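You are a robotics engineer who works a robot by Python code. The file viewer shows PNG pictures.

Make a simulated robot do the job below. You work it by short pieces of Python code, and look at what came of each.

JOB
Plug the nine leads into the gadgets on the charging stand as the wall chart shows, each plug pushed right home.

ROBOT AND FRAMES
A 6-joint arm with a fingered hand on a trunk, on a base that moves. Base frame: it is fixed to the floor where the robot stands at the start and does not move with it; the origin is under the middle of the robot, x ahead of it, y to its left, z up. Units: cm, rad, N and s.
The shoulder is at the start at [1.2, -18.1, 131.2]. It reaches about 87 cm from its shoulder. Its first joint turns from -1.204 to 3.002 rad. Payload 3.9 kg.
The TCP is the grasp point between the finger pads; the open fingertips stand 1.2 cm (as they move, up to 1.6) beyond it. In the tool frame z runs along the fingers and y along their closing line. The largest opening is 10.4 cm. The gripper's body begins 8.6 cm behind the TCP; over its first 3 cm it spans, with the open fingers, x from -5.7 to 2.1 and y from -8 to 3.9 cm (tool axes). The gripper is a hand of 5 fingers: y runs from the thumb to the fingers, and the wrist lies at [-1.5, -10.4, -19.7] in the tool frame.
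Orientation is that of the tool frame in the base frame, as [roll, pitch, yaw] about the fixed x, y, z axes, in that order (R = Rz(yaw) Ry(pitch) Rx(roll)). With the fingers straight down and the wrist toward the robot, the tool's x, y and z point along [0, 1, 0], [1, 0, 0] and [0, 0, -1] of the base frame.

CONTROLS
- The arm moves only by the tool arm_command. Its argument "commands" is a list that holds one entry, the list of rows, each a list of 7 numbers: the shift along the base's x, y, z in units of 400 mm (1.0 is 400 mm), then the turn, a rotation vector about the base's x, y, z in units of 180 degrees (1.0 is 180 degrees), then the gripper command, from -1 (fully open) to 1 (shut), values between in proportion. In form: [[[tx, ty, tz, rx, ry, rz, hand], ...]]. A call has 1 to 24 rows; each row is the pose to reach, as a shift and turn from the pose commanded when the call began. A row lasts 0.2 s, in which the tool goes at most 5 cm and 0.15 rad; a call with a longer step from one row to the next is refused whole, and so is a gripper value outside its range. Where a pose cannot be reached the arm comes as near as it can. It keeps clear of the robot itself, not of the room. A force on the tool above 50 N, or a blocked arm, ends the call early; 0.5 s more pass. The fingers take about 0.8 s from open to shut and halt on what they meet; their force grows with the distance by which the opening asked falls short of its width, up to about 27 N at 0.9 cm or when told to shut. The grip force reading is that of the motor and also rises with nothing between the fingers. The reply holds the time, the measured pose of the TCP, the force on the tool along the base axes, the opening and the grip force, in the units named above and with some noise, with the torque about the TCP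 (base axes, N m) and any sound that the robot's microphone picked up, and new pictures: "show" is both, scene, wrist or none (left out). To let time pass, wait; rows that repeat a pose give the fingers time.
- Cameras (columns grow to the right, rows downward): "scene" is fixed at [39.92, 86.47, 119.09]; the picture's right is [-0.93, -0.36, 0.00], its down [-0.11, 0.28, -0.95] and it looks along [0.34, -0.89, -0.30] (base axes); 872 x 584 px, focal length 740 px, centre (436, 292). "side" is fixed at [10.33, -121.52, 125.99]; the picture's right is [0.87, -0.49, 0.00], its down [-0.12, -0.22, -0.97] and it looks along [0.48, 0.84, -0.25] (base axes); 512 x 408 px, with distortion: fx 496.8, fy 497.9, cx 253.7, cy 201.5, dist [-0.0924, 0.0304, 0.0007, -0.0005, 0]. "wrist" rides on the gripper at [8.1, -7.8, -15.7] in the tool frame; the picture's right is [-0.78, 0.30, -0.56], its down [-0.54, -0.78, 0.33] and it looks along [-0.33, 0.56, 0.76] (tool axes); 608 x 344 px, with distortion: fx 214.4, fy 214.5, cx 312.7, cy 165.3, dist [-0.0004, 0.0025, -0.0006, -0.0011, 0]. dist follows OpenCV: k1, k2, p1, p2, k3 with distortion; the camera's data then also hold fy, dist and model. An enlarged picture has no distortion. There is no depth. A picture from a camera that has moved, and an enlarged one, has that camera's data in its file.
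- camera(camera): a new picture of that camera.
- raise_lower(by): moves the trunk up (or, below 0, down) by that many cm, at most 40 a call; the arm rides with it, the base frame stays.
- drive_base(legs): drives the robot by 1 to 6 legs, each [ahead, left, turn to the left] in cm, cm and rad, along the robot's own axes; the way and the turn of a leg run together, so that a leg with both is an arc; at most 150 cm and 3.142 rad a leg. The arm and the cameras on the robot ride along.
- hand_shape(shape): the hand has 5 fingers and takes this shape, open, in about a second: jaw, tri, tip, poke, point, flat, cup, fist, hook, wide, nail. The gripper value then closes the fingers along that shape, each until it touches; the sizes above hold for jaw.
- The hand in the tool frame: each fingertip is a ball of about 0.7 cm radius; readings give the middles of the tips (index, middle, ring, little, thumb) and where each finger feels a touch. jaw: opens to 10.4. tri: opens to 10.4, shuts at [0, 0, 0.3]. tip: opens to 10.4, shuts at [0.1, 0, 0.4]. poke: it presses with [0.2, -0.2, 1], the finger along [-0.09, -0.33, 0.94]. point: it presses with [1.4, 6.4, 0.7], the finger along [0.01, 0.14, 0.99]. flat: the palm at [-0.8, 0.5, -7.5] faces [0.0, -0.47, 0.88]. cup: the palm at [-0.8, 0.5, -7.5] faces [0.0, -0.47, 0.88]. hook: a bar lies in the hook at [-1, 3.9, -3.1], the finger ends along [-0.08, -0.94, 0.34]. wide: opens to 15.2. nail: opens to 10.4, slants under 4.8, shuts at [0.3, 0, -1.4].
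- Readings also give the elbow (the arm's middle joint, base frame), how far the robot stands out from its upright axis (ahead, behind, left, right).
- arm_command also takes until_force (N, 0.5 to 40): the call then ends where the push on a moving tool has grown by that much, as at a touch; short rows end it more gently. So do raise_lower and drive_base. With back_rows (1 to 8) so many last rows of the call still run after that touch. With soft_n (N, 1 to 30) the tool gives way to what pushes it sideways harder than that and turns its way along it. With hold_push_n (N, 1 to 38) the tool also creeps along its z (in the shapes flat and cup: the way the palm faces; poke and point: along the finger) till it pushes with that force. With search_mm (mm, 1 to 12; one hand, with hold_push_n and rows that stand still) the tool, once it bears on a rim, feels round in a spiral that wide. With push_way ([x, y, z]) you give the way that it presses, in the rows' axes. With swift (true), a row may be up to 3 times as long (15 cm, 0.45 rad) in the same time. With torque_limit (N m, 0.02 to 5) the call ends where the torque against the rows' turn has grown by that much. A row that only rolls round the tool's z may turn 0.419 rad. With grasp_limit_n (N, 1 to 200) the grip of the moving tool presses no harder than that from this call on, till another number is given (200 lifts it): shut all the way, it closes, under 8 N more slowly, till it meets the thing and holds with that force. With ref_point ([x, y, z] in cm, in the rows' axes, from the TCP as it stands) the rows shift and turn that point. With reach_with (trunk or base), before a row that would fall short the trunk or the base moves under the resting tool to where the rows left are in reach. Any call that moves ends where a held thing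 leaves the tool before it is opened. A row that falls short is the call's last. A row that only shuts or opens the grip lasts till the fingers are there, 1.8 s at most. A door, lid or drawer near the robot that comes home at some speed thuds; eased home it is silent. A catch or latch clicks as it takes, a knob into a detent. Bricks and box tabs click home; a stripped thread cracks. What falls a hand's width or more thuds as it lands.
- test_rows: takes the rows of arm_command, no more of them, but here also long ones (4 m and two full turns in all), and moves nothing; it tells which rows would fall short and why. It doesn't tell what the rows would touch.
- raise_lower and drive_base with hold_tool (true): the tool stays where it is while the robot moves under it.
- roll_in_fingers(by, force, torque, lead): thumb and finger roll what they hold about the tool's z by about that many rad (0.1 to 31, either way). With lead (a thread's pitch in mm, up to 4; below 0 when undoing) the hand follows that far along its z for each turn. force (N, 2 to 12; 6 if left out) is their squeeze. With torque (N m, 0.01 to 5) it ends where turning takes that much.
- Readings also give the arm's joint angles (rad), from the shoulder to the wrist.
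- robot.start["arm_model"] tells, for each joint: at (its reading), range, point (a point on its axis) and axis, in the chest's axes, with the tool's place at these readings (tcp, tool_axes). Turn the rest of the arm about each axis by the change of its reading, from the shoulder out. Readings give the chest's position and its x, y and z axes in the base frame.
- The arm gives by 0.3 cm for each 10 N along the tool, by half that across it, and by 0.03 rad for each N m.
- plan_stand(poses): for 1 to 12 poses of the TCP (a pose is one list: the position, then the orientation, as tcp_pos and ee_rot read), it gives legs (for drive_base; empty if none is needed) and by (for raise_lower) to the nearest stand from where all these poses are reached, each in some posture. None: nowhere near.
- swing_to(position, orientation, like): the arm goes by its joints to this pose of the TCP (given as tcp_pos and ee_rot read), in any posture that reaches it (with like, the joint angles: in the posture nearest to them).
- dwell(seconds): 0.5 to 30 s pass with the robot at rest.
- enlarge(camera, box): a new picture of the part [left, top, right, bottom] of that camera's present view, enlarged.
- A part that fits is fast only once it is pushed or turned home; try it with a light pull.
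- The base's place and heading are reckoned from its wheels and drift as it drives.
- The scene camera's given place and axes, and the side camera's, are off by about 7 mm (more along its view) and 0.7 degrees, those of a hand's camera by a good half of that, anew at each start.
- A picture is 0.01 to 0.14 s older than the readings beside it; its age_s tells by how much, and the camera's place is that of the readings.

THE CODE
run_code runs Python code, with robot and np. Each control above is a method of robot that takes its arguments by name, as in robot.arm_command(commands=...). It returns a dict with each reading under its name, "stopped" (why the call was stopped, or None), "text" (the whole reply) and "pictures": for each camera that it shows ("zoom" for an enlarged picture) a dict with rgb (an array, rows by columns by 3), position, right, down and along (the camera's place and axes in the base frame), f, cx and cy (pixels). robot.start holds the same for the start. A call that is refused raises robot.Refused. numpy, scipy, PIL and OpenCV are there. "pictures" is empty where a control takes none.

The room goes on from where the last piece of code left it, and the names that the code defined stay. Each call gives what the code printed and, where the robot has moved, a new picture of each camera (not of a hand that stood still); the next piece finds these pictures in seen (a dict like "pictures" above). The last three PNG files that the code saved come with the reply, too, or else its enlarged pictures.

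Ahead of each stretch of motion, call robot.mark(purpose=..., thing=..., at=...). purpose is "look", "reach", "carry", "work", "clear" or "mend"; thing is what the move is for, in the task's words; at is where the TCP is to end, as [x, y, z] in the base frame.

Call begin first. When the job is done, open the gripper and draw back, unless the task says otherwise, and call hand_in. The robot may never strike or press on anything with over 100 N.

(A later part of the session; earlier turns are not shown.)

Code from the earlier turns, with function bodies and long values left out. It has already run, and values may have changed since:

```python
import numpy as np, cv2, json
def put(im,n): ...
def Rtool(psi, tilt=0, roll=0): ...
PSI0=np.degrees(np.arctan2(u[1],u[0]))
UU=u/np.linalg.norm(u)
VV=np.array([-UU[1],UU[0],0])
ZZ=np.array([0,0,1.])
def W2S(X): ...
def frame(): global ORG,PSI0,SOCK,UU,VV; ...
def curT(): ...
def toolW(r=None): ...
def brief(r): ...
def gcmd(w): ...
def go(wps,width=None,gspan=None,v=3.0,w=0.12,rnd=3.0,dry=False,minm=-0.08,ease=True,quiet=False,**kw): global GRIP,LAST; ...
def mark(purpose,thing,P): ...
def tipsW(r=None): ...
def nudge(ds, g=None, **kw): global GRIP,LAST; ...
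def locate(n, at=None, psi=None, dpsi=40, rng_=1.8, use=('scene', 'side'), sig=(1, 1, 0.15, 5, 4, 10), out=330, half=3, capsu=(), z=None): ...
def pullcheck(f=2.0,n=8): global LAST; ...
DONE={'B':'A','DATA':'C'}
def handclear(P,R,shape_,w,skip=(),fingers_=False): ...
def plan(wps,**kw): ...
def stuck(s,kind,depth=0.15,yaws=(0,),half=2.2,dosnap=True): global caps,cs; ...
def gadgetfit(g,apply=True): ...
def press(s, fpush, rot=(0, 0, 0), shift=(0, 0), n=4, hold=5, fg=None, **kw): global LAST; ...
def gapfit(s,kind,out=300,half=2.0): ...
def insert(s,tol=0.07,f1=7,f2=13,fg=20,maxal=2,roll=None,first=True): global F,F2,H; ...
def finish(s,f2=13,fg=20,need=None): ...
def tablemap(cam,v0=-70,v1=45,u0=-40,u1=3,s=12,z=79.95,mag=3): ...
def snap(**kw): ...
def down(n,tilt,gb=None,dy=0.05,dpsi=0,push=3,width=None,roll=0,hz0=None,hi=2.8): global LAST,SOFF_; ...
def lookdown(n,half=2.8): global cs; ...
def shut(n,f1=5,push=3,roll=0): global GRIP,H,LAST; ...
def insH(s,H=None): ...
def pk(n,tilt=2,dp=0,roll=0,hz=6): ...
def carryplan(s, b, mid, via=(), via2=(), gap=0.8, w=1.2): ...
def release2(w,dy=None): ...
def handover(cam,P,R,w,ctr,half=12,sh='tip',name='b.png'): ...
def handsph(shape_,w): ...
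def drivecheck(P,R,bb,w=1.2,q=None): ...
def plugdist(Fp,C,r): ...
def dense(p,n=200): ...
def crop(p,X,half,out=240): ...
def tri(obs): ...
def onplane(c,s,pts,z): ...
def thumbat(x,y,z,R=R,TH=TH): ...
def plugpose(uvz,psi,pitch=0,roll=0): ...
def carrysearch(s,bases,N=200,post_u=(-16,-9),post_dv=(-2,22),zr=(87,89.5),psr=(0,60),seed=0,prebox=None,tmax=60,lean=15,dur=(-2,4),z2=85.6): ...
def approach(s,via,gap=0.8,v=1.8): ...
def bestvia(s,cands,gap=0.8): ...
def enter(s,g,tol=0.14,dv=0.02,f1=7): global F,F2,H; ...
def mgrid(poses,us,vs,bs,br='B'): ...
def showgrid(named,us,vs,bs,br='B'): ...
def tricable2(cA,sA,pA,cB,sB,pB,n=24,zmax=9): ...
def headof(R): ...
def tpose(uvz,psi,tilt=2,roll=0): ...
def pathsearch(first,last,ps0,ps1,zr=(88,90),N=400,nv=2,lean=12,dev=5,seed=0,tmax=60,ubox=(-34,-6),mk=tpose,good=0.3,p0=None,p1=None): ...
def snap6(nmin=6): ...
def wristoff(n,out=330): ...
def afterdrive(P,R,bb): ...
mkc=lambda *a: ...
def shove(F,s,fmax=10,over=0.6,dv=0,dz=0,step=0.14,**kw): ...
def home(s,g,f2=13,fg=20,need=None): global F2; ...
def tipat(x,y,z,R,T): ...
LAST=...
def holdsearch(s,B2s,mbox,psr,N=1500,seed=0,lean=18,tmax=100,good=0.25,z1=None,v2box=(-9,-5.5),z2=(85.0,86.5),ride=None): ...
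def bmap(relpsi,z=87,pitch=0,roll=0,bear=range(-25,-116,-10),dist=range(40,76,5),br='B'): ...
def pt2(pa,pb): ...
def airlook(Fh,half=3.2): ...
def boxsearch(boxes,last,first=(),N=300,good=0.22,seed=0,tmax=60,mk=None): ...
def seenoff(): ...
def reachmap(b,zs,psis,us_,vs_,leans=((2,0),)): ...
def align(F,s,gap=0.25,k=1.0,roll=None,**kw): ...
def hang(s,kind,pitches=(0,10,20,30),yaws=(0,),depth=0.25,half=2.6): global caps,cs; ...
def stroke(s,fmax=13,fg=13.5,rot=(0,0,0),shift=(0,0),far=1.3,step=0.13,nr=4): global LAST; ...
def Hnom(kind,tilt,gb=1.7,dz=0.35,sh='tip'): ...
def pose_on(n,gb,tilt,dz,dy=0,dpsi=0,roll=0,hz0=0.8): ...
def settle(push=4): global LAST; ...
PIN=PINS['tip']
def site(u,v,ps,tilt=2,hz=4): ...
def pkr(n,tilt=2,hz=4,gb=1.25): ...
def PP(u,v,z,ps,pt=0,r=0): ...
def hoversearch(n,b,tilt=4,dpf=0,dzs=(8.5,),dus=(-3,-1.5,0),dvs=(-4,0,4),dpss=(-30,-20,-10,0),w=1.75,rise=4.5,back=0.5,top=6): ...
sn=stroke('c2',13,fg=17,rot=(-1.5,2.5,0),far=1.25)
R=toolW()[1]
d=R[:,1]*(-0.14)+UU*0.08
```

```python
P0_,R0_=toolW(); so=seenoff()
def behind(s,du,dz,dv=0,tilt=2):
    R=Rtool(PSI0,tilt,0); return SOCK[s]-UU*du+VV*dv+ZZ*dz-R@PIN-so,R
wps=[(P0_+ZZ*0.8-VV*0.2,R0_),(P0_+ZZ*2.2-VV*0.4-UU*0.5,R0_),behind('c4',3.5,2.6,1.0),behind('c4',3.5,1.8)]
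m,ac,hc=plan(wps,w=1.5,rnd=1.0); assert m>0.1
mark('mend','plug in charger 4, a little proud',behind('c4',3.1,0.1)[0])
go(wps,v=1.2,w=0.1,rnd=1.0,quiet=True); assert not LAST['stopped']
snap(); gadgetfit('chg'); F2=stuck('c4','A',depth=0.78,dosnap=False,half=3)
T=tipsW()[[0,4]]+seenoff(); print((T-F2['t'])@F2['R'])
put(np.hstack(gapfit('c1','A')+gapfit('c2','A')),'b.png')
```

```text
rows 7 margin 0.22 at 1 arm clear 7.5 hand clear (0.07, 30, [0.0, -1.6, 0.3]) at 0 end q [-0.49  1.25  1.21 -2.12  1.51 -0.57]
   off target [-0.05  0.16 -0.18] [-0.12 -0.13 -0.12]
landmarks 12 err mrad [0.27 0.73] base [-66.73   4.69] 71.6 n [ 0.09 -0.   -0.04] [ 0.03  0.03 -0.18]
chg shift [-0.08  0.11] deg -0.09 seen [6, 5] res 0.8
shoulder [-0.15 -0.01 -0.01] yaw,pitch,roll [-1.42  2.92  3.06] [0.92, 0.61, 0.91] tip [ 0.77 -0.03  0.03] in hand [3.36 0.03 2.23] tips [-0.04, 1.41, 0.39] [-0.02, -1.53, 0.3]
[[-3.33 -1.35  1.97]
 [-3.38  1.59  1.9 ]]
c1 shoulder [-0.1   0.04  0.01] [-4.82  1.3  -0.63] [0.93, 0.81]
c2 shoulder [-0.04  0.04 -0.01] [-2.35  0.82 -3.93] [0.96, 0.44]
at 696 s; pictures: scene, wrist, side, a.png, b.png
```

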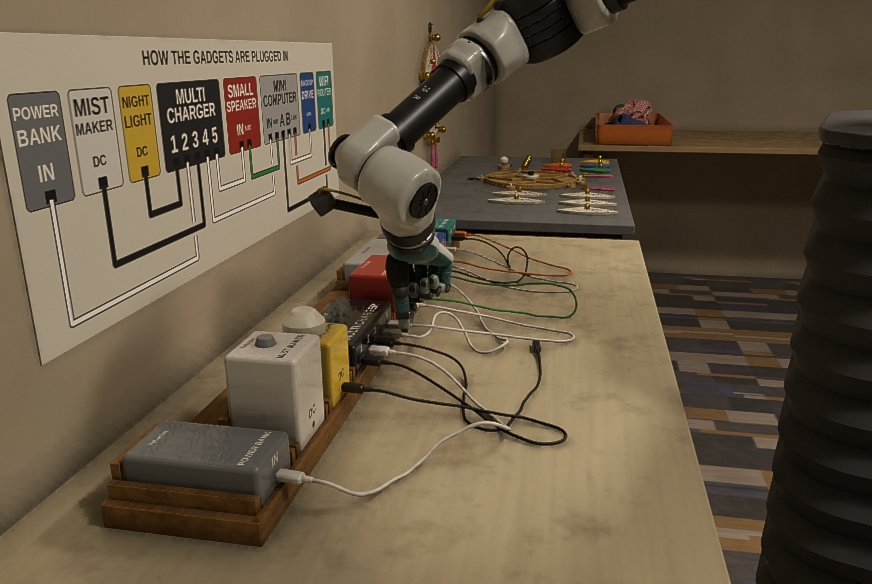

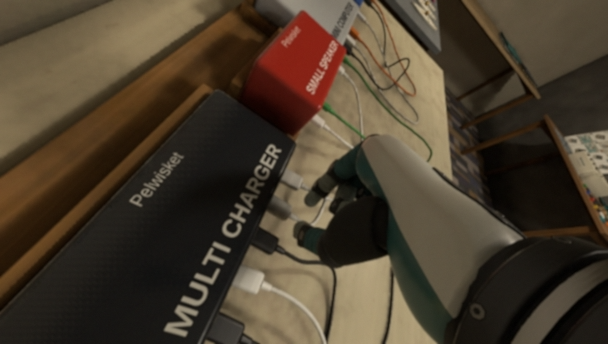

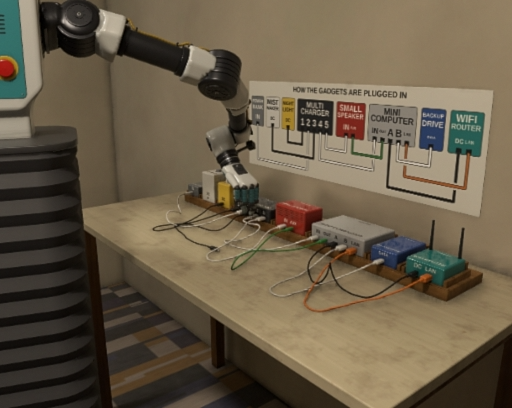

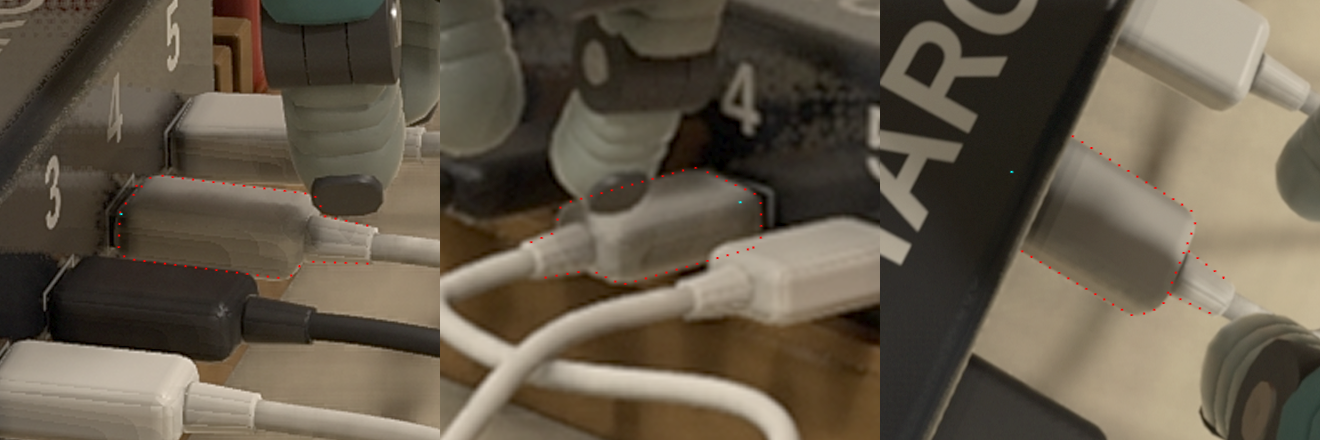

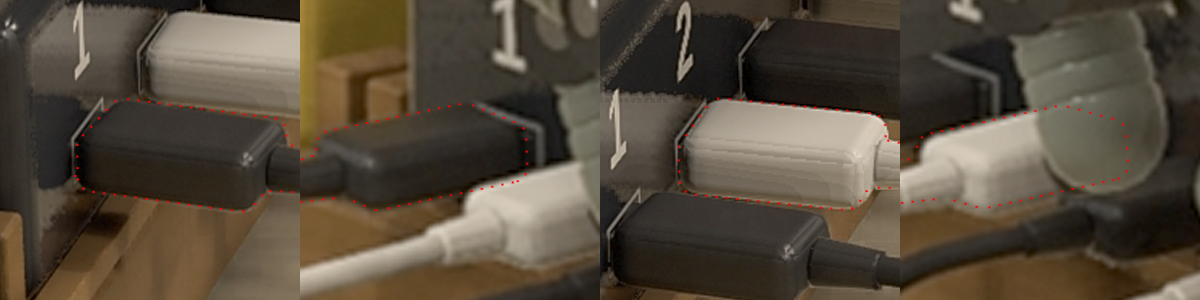

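```python
d=-VV*0.1
nudge([d*0.6-ZZ*0.6,d-ZZ*1.3,d-ZZ*1.85],until_force=4)
assert not LAST['stopped']
LAST=robot.arm_command(commands=[[[0,0,0,0,0,0,1.0]]],grasp_limit_n=7); GRIP=1.0
snap(verbose=False); F2=stuck('c4','A',depth=0.78,dosnap=False,half=3)
T=tipsW()[[0,4]]+seenoff(); print((T-F2['t'])@F2['R'],LAST['finger_force'],LAST['ft_force'],LAST.get('touch'))
```

```text
tcp [-3.56 -3.18 83.92] force u,v,z [-0.99  0.13 -0.2 ] width 1.4 grip 0.0 None []
landmarks 9 err mrad [0.12 0.24] base [-66.74   4.67] 71.6 n [-0.03  0.06 -0.02] [-0.02 -0.03 -0.03]
shoulder [-0.13  0.03  0.02] yaw,pitch,roll [1.19 3.02 1.71] [0.96, 0.58, 0.99] tip [0.79 0.05 0.06] in hand [ 3.4  -0.12  0.36] tips [0.06, 0.6, 0.5] [0.07, -0.99, 0.4]
[[-3.36 -0.65 -0.06]
 [-3.31  0.94 -0.01]] 6.9 [-0.5, 0.0, 0.3] [[0.1, 0.17, 0.49], None, None, None, [0.13, -0.31, 0.44]]
at 698 s; pictures: scene, wrist, side, a.png
```

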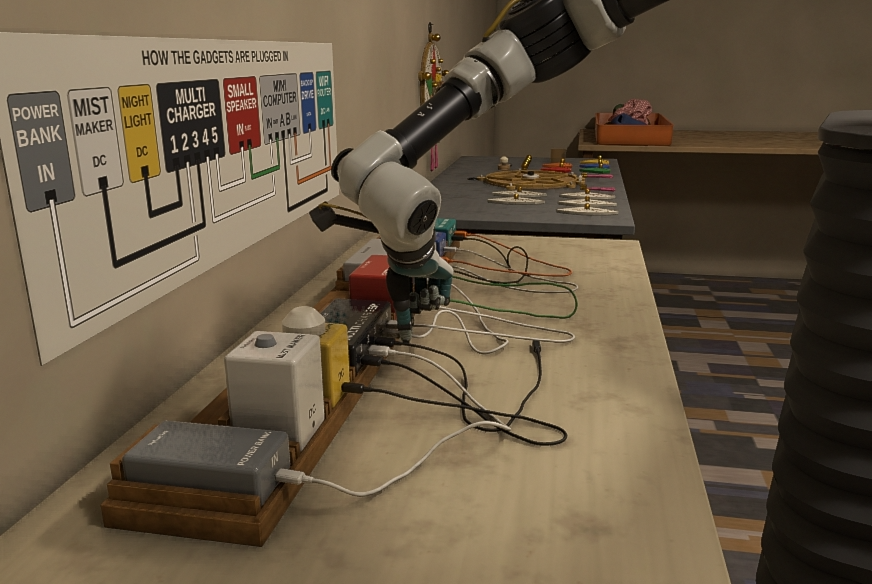

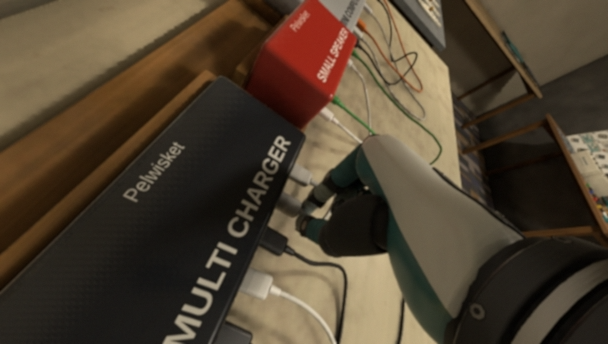

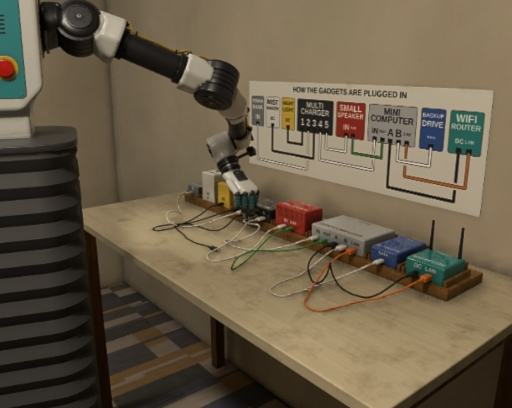

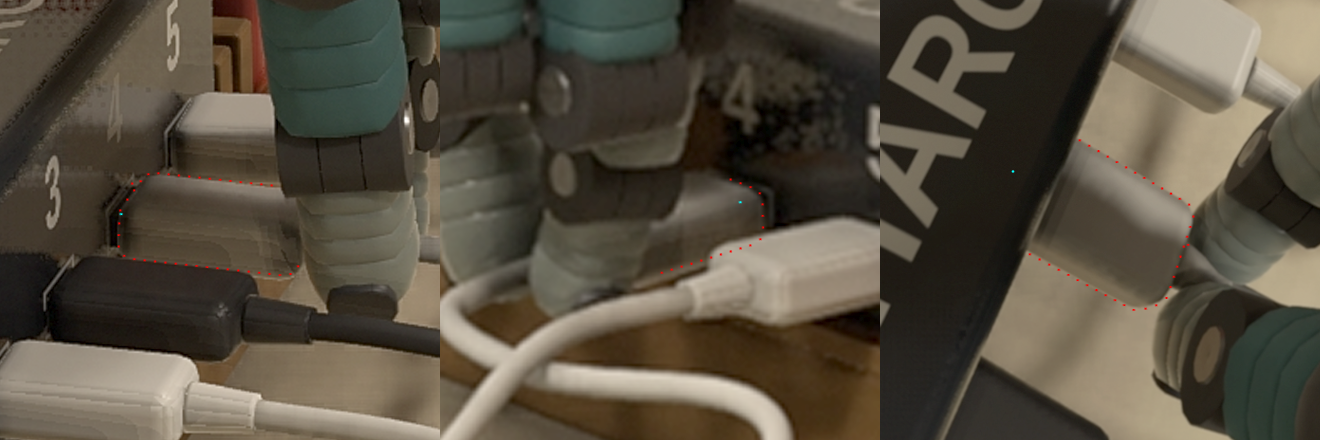

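```python
nudge([UU*x+ZZ*min(0.12,x*0.4) for x in np.arange(0.13,1.2,0.13)],until_force=13); print(LAST['text'][:0],LAST['fingertips'][0],LAST['fingertips'][4])
snap(verbose=False); gadgetfit('chg'); F2=stuck('c4','A',depth=0.88,dosnap=False,half=3)
```

```text
tcp [-3.06 -3.43 84.02] force u,v,z [-5.17 -0.23 -0.1 ] width 0.0 grip 7.3 stopped in row 9: the force on the tool changed by as much as was asked; the commanded pose now lies on the row's line, as far along as the tool got ['touch: [[0.25, 0.29, 0.46], -, -, -, [-0.12, -0.2, 0.36]]']
 [0.09, 0.73, 0.47] [-0.19, -0.89, 0.32]
landmarks 8 err mrad [ 0.78 10.36] base [-66.73   4.67] 71.6 n [ 0.04  0.02 -0.01] [ 0.    0.02 -0.09]
chg shift [0.1  0.11] deg 0.0 seen [6, 3] res 1.8
shoulder [-0.08  0.03  0.02] yaw,pitch,roll [3.81 2.46 0.85] [0.92, 0.37, 0.95] tip [0.83 0.09 0.06] in hand [ 3.17 -0.25  0.38] tips [0.09, 0.73, 0.47] [-0.19, -0.89, 0.32]
at 701 s; pictures: scene, wrist, side, a.png
```

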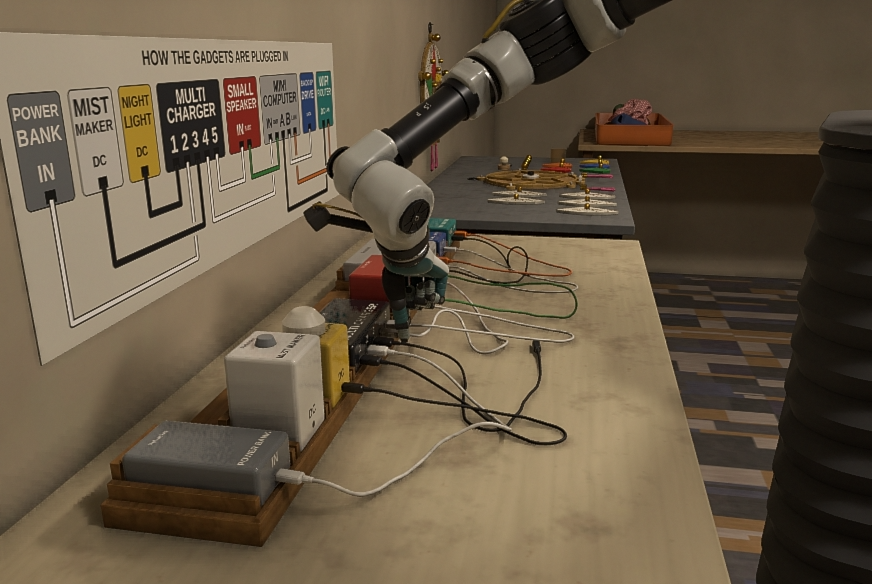

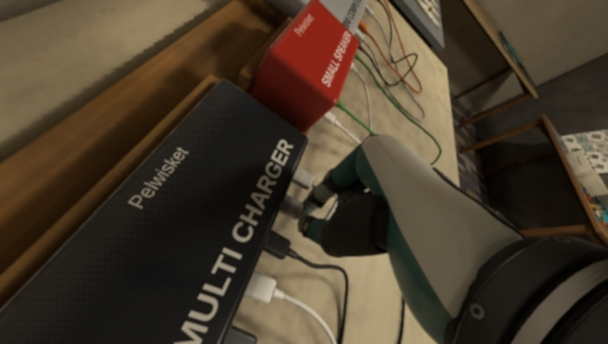

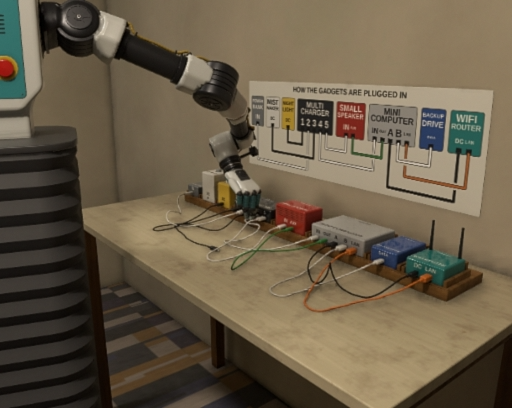

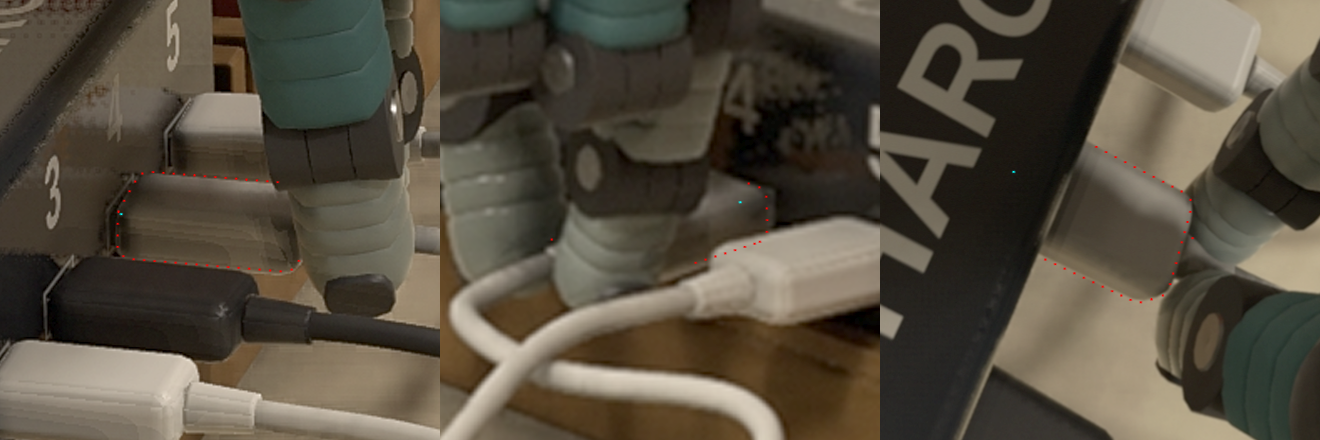

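```python
sn=press('c4',11,rot=(0,0,0),shift=(0.28,0.1),n=4,hold=3)
snap(verbose=False); gadgetfit('chg'); F2=stuck('c4','A',depth=0.88,dosnap=False,half=3)
```

```text
tcp [-3.   -3.09 84.  ] force u,v,z [-10.92  -1.81   0.8 ] width 0.0 grip 6.9 None ['touch: [[0.28, 0.51, 0.32], -, -, -, [-0.22, -0.22, 0.39]]']
landmarks 9 err mrad [0.16 0.37] base [-66.82   4.59] 71.7 n [-0.02 -0.   -0.1 ] [ 0.01 -0.02 -0.  ]
chg shift [0.1  0.11] deg 0.01 seen [6, 3] res 1.0
shoulder [-0.02  0.06  0.03] yaw,pitch,roll [1.49 1.43 0.99] [0.96, 0.44, 0.95] tip [0.9  0.08 0.05] in hand [ 3.13 -0.07  0.43] tips [0.09, 0.73, 0.47] [-0.23, -0.94, 0.32]
at 703 s; pictures: scene, wrist, side, a.png
```

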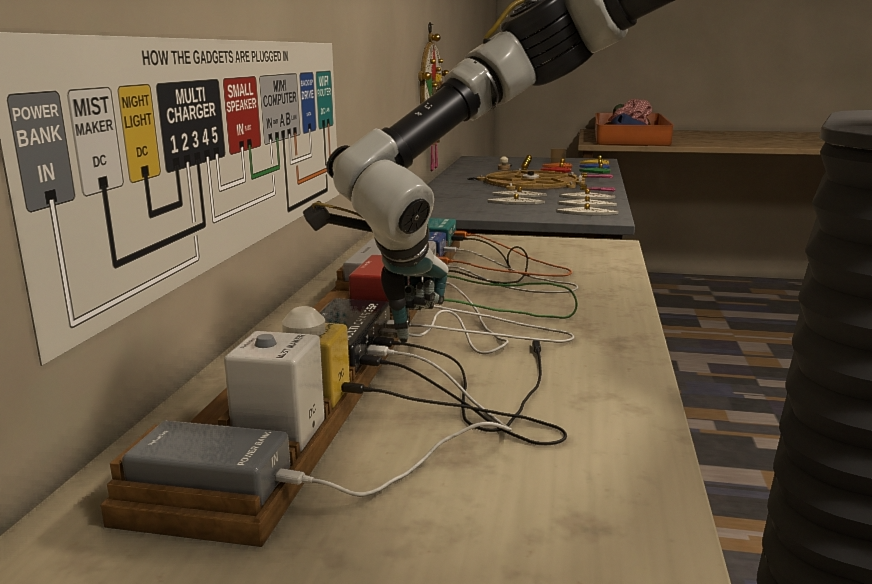

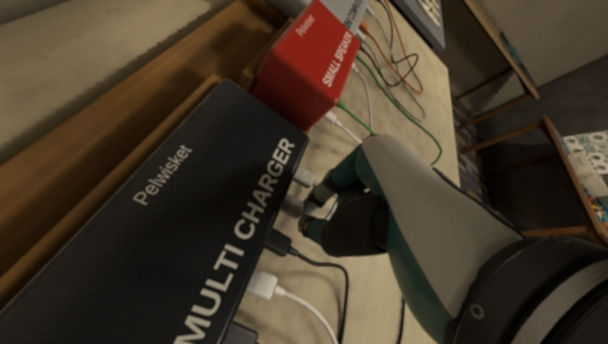

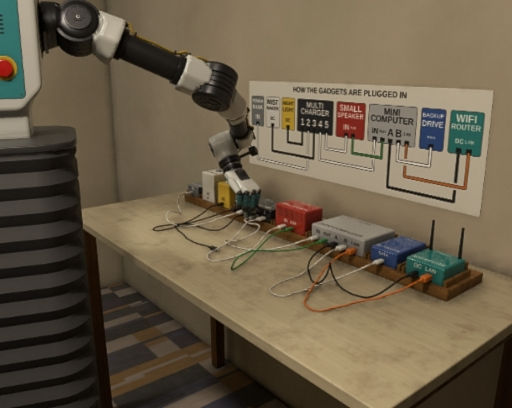

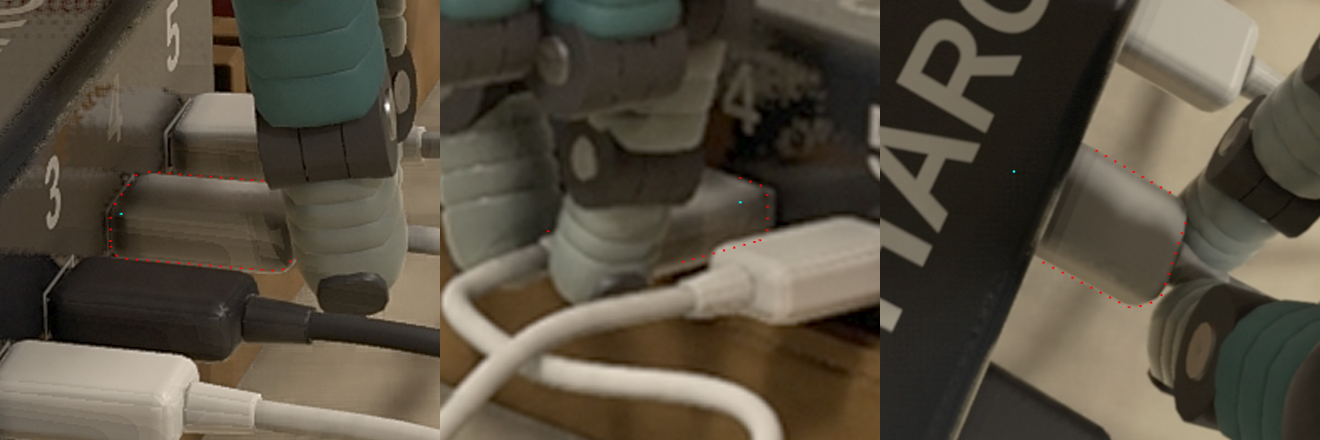

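```python
brief(LAST); print(W2S(toolW()[0]),DONE)
ims=locate('k3B',dpsi=15,rng_=1.0)
for t in (2,4,6,8,10):
    P,R=insH('mist',Hnom('D',t))[1]; print('mist',t,handclear(P-UU*0.4,R,'tip',0.5),handclear(P,R,'tip',0.5))
Gs=showgrid({'k3B':pk('k3B',7)},[-64,-67,-70],list(range(-20,12,3)),[60,66,72,78])
Gs=showgrid({'mist':insH('mist',Hnom('D',7))},[-65,-68,-71],list(range(15,44,3)),[66,72,78])
put(np.hstack(ims),'a.png')
put(np.vstack([tablemap('scene',-25,42,-34,3,16),tablemap('side',-25,42,-34,3,16)]),'c.png')
```

```text
{'clock': 702.5, 'stopped': None, 'tcp_pos': [77.96, -0.79, 84.35], 'ft_force': [-10.6, -3.2, 0.8], 'moment': [0.01, 0.05, -0.06], 'gripper_width': 0.0, 'finger_force': 6.9, 'joint angles': [-0.387, 1.169, 0.0, 1.136, -2.222, 1.538, -0.639]} tips [0.09, 0.73, 0.47] [-0.23, -0.94, 0.32]
    ['mean force: [-10.36, -3.48, 0.47]', 'touch: [[0.28, 0.51, 0.32], -, -, -, [-0.22, -0.22, 0.39]]', "joints allow a turn about the tool's z of: [1.571, -1.047]"]
[-3.06 -3.08 84.01] {'B': 'A', 'DATA': 'C', 'c4': 'A', 'cIN': 'C', 'c3': 'A', 'A': 'A', 'rDC': 'D', 'LAN': 'L', 'rLAN': 'L', 'c5': 'A', 'spIN': 'C', 'bank': 'C', 'light': 'D', 'OUT': 'J', 'AUX': 'J', 'c1': 'A', 'c2': 'A'}
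k3B [-20.5  -11.71  80.17] [-80.59  -0.37  -0.63] [0.74, 0.83] 16.8
mist 2 (0.06, 1, [0.6, -3.2, -7.7]) (-0.34, 1, [0.6, -3.2, -7.7])
mist 4 (0.34, 1, [0.6, -3.2, -7.7]) (-0.06, 1, [0.6, -3.2, -7.7])
mist 6 (0.62, 1, [0.6, -3.2, -7.7]) (0.22, 1, [0.6, -3.2, -7.7])
mist 8 (0.9, 1, [0.6, -3.2, -7.7]) (0.5, 1, [0.6, -3.2, -7.7])
mist 10 (0.97, 1, [0.0, -1.0, 0.3]) (0.57, 1, [0.0, -1.0, 0.3])
v         -20   -17   -14   -11    -8    -5    -2     1     4     7    10
-64  60 k3B       .     .  0.03  0.09  0.16  0.25  0.32  0.39  0.35     .     .
-64  66 k3B    0.06  0.11  0.18  0.27  0.34  0.41  0.37     .     .     .     .
-64  72 k3B    0.20  0.29  0.36  0.43  0.42     .     .     .     .     .     .
-64  78 k3B    0.37  0.44  0.47  0.03     .     .     .     .     .     .     .
-67  60 k3B       .     .  0.02  0.06  0.13  0.20  0.28  0.34  0.40  0.22     .
-67  66 k3B    0.05  0.09  0.15  0.23  0.30  0.36  0.43  0.15     .     .     .
-67  72 k3B    0.17  0.25  0.32  0.39  0.45  0.16     .     .     .     .     .
-67  78 k3B    0.34  0.40  0.47  0.21     .     .     .     .     .     .     .
-70  60 k3B       .     .  0.00  0.04  0.09  0.15  0.23  0.29  0.34  0.40  0.25
-70  66 k3B    0.03  0.07  0.12  0.18  0.26  0.32  0.37  0.39  0.06     .     .
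-70  72 k3B    0.14  0.20  0.28  0.34  0.40  0.36     .     .     .     .     .
-70  78 k3B    0.30  0.36  0.42  0.37     .     .     .     .     .     .     .
v          15    18    21    24    27    30    33    36    39    42
-65  66 mist      .     .  0.02  0.12     .     .     .     .     .     .
-65  72 mist   0.03  0.13  0.20  0.29     .     .     .     .     .     .
-65  78 mist   0.18  0.26  0.36  0.44     .     .     .     .     .     .
-68  66 mist      .     .     .  0.05  0.15  0.25  0.35     .     .     .
-68  72 mist      .  0.07  0.18  0.28  0.39  0.49  0.33     .     .     .
-68  78 mist   0.19  0.28  0.37  0.46  0.31     .     .     .     .     .
-71  66 mist      .     .     .     .  0.06  0.16  0.25  0.35  0.44  0.43
-71  72 mist      .     .  0.08  0.19  0.30  0.41  0.50  0.34  0.05     .
-71  78 mist   0.08  0.21  0.33  0.44  0.47  0.28     .     .     .     .
at 703 s; pictures: a.png, c.png
```

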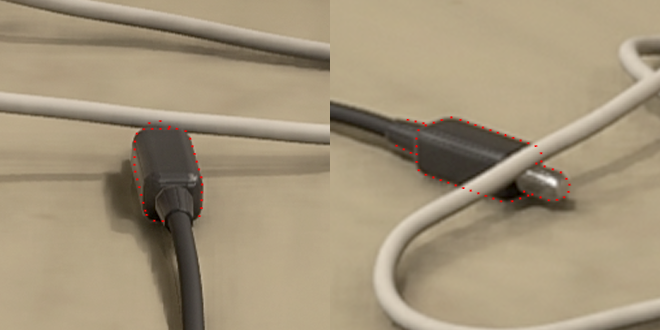

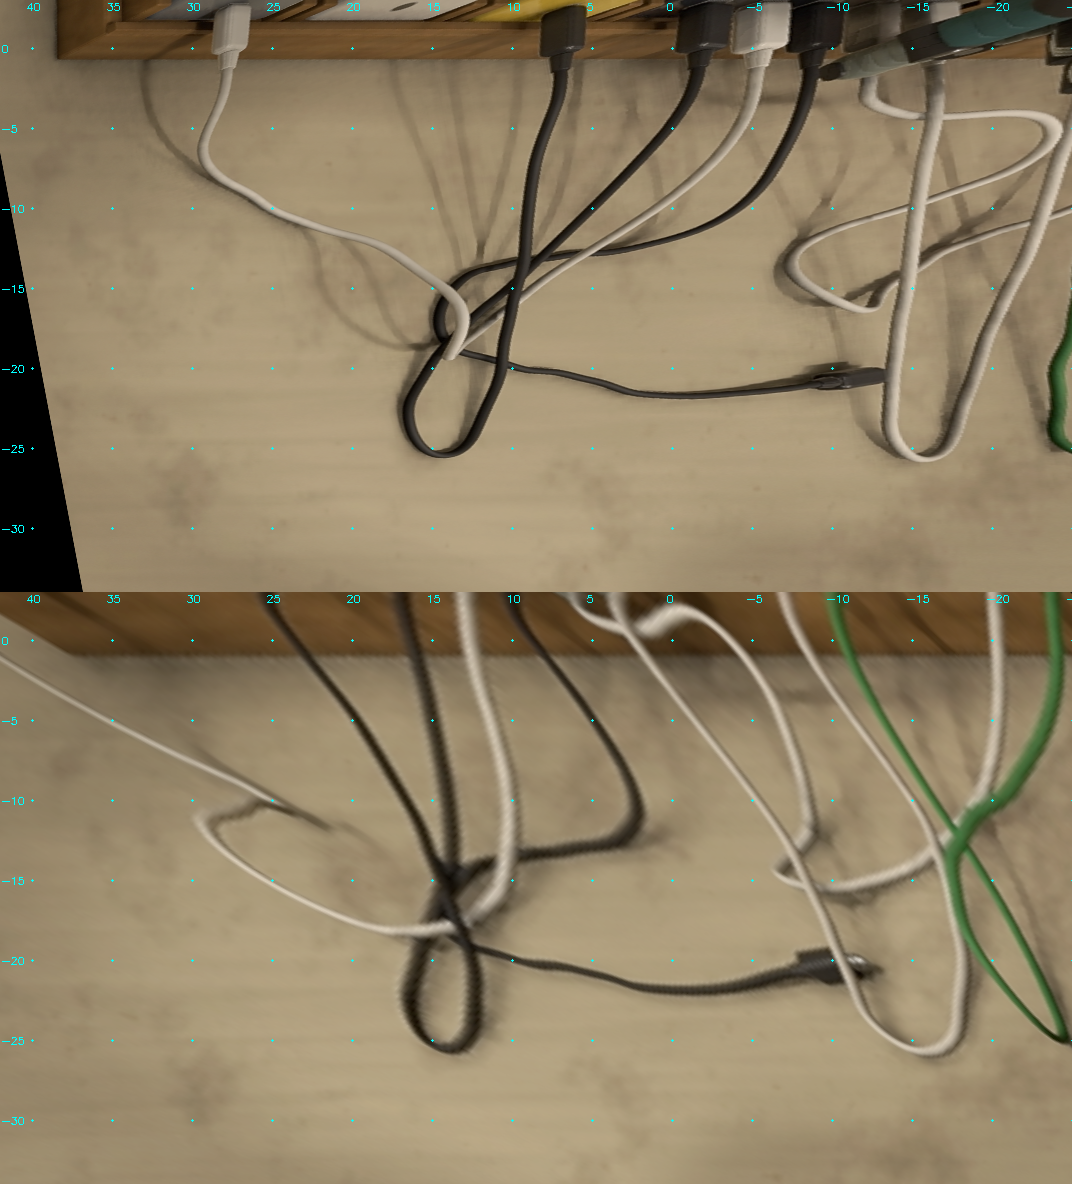

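```python
mark('clear','plug in charger 4',toolW()[0]+ZZ*4-UU*2)
d=-UU*0.55-VV*0.08
nudge([d*0.35,d*0.8,d,d],g=gcmd(1.55)); print(LAST['fingertips'][0],LAST['fingertips'][4])
snap(verbose=False); gadgetfit('chg'); F2=stuck('c4','A',depth=0.88,dosnap=False,half=3)
out,bb=hoversearch('k3B',(-67,-4,68),7,0,dzs=(7.5,),dus=(0,2),dvs=(0,3),dpss=(0,15,30),w=1.9,rise=3.2,back=1.0)
```

```text
tcp [-3.16 -3.01 84.14] force u,v,z [-0.24 -0.27 -0.  ] width 1.61 grip 0.0 None []
[-0.04, 1.48, 0.42] [0.02, -1.53, 0.25]
landmarks 10 err mrad [0.16 0.41] base [-66.81   4.59] 71.7 n [ 0.15  0.02 -0.01] [ 0.05  0.09 -0.02]
chg shift [0.1  0.11] deg 0.01 seen [5, 3] res 0.8
shoulder [-0.02  0.08  0.05] yaw,pitch,roll [ 2.06  2.15 -0.05] [0.89, 0.56, 0.83] tip [0.9  0.11 0.09] in hand [3.2  0.02 0.53] tips [-0.04, 1.48, 0.42] [0.02, -1.53, 0.25]
0.3 (7.5, 0, 0, 0) [-20.31   1.59  88.02]    drive clear (9.0, -1, [-20.8, -10.0, 88.0]) | mid [-20.5, -4.2, 88.0] end [-20.8, -10.0, 88.0]
0.31 (7.5, 2, 0, 0) [-18.32   1.71  88.02]    drive clear (9.0, -1, [-18.8, -10.0, 88.0]) | mid [-18.5, -4.1, 88.0] end [-18.8, -10.0, 88.0]
0.26 (7.5, 0, 3, 0) [-20.51   4.58  88.02]    drive clear (9.0, -1, [-20.8, -7.0, 88.0]) | mid [-20.6, -1.2, 88.0] end [-20.8, -7.0, 88.0]
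0.35 (7.5, 0, 0, 15) [-20.75   1.42  88.02]    drive clear (9.0, -1, [-21.2, -10.1, 88.0]) | mid [-21.0, -4.3, 88.0] end [-21.2, -10.1, 88.0]
0.33 (7.5, 2, 0, 15) [-18.75   1.55  88.02]    drive clear (9.0, -1, [-19.2, -10.1, 88.0]) | mid [-19.0, -4.3, 88.0] end [-19.2, -10.1, 88.0]
0.26 (7.5, 0, 3, 15) [-20.94   4.42  88.02]    drive clear (9.0, -1, [-21.2, -7.1, 88.0]) | mid [-21.1, -1.3, 88.0] end [-21.2, -7.1, 88.0]
at 704 s; pictures: scene, wrist, side, a.png
```

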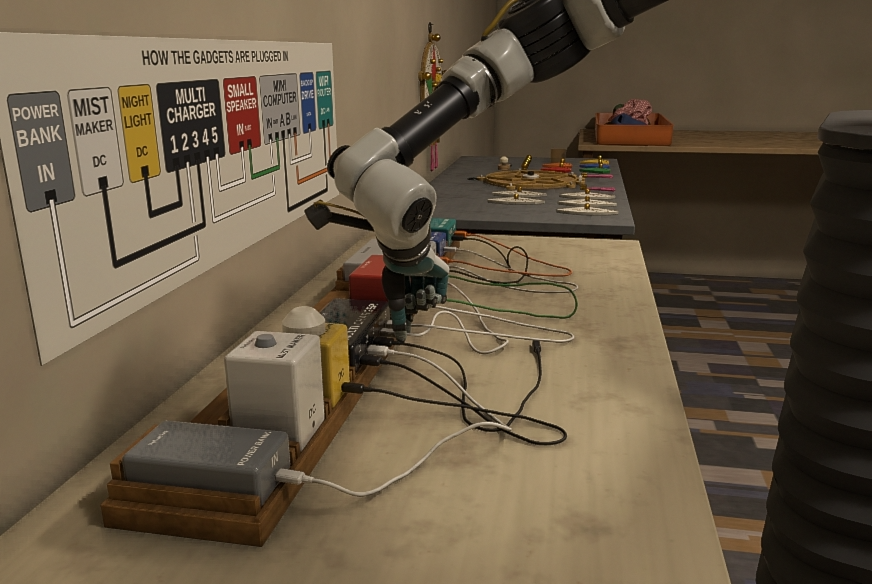

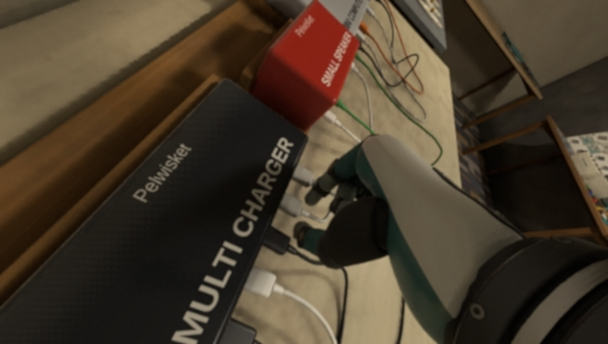

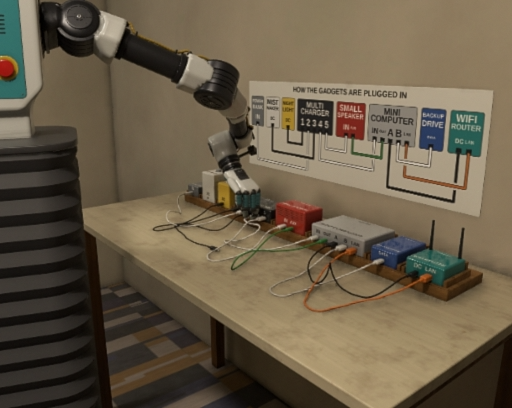

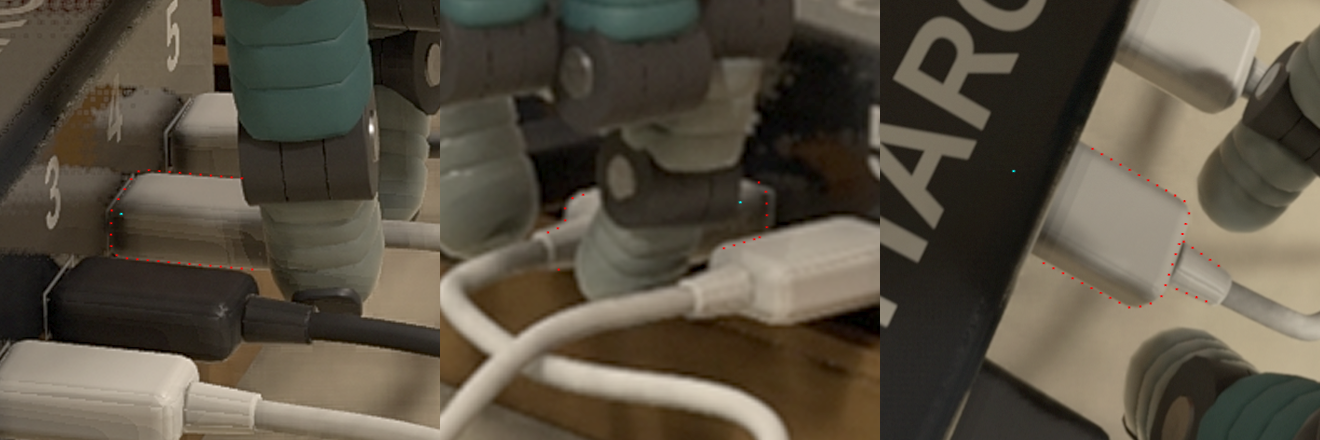

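```python
P0_,R0_=toolW(); so=seenoff()
wps=[(P0_+ZZ*1.0-UU*0.1,R0_),(P0_+ZZ*2.3+VV*0.8-UU*0.3,R0_),behind('c1',3.5,2.5,-0.8),behind('c1',3.5,1.7,0.3)]
m,ac,hc=plan(wps,w=1.55,rnd=1.0); assert m>0.08 and hc>0.1
mark('work','press the plug in charger 1 right home',behind('c1',3.1,0.1)[0])
go(wps,v=1.4,w=0.1,rnd=1.0,quiet=True); assert not LAST['stopped']
snap(); gadgetfit('chg'); F2=stuck('c1','A',depth=0.82,yaws=(-5,0),dosnap=False,half=3)
T=tipsW()[[0,4]]+seenoff(); print((T-F2['t'])@F2['R'])
```

```text
rows 8 margin 0.2 at 7 arm clear 8.9 hand clear (0.3, 18, [0.0, -1.6, 0.3]) at 0 end q [-0.01  0.99  1.12 -2.53  1.8  -0.69]
   off target [0.05 0.07 0.11] [ 0.1   0.01 -0.41]
landmarks 7 err mrad [0.14 0.45] base [-66.82   4.59] 71.7 n [ 0.05 -0.01 -0.01] [-0.02 -0.03  0.  ]
chg shift [0.09 0.11] deg 0.06 seen [3, 9] res 1.5
shoulder [-0.09  0.09  0.06] yaw,pitch,roll [-4.2   2.41  0.76] [0.9, 0.62, 0.94] tip [0.82 0.02 0.1 ] in hand [3.3  0.28 2.03] tips [-0.04, 1.48, 0.42] [0.02, -1.53, 0.25]
[[-3.23 -1.4   1.66]
 [-3.37  1.61  1.8 ]]
at 706 s; pictures: scene, wrist, side, a.png
```

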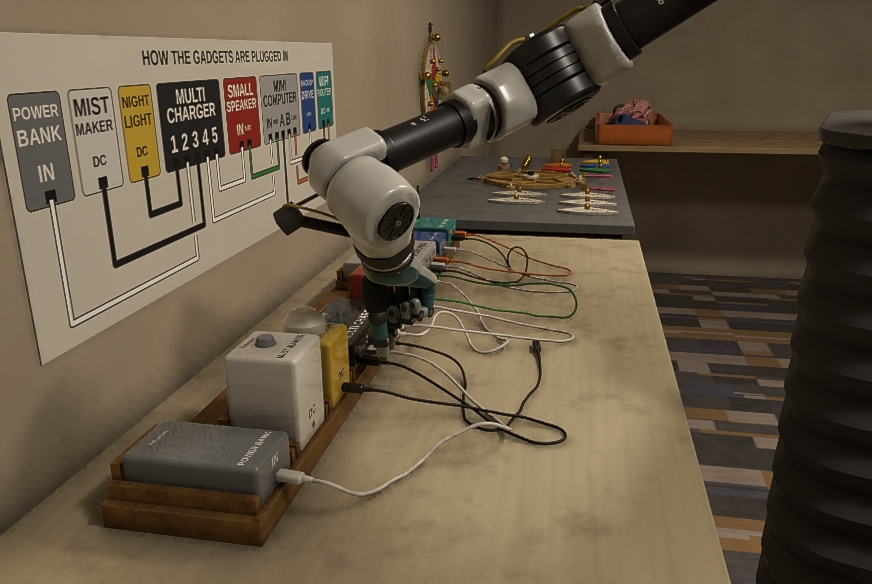

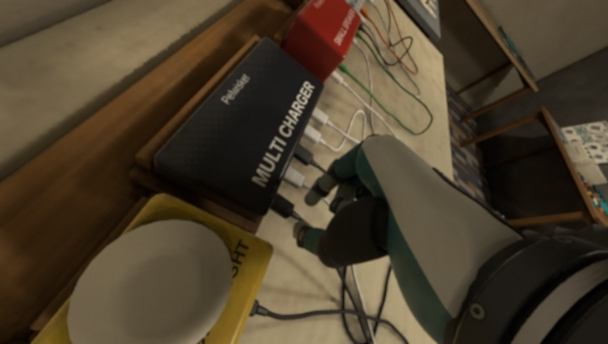

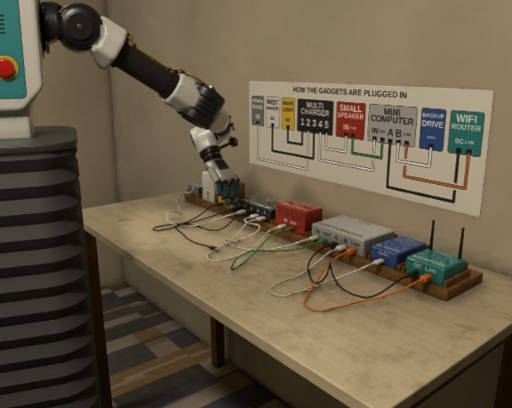

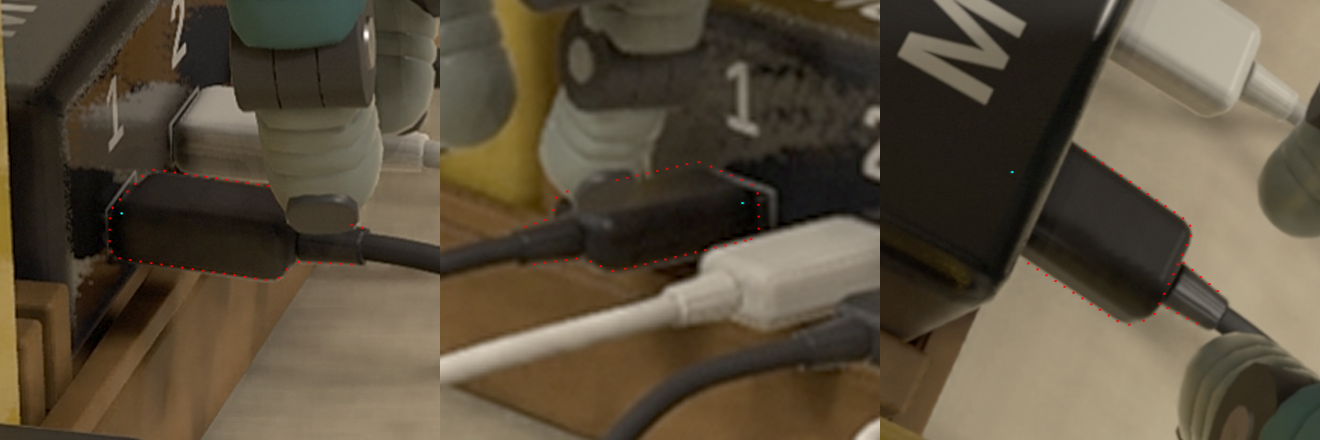

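```python
d=-VV*0.15
nudge([d*0.6-ZZ*0.6,d-ZZ*1.25,d-ZZ*1.7],until_force=4)
assert not LAST['stopped']
LAST=robot.arm_command(commands=[[[0,0,0,0,0,0,1.0]]],grasp_limit_n=7); GRIP=1.0
sn=press('c1',11,shift=(-0.1,0.1),n=4,hold=5)
snap(verbose=False); gadgetfit('chg'); F2=stuck('c1','A',depth=0.88,yaws=(-3,0),dosnap=False,half=3)
```

```text
tcp [-3.34  6.38 83.98] force u,v,z [ 0.4  -0.05 -0.4 ] width 1.54 grip 0.1 None []
tcp [-3.13  6.23 84.  ] force u,v,z [-11.07  -2.2    1.4 ] width 0.0 grip 7.3 None ['touch: [[0.29, 0.43, 0.32], -, -, -, [-0.09, -0.43, 0.41]]']
landmarks 6 err mrad [0.18 0.2 ] base [-66.82   4.58] 71.7 n [ 0.03  0.08 -0.02] [-0.04 -0.02 -0.03]
chg shift [0.1  0.12] deg 0.05 seen [2, 8] res 1.1
shoulder [-0.02  0.08  0.06] yaw,pitch,roll [1.41 2.56 2.51] [0.99, 0.65, 0.96] tip [0.9 0.1 0.1] in hand [ 3.18 -0.1   0.37] tips [0.08, 0.62, 0.5] [-0.13, -0.89, 0.33]
at 711 s; pictures: scene, wrist, side, a.png
```

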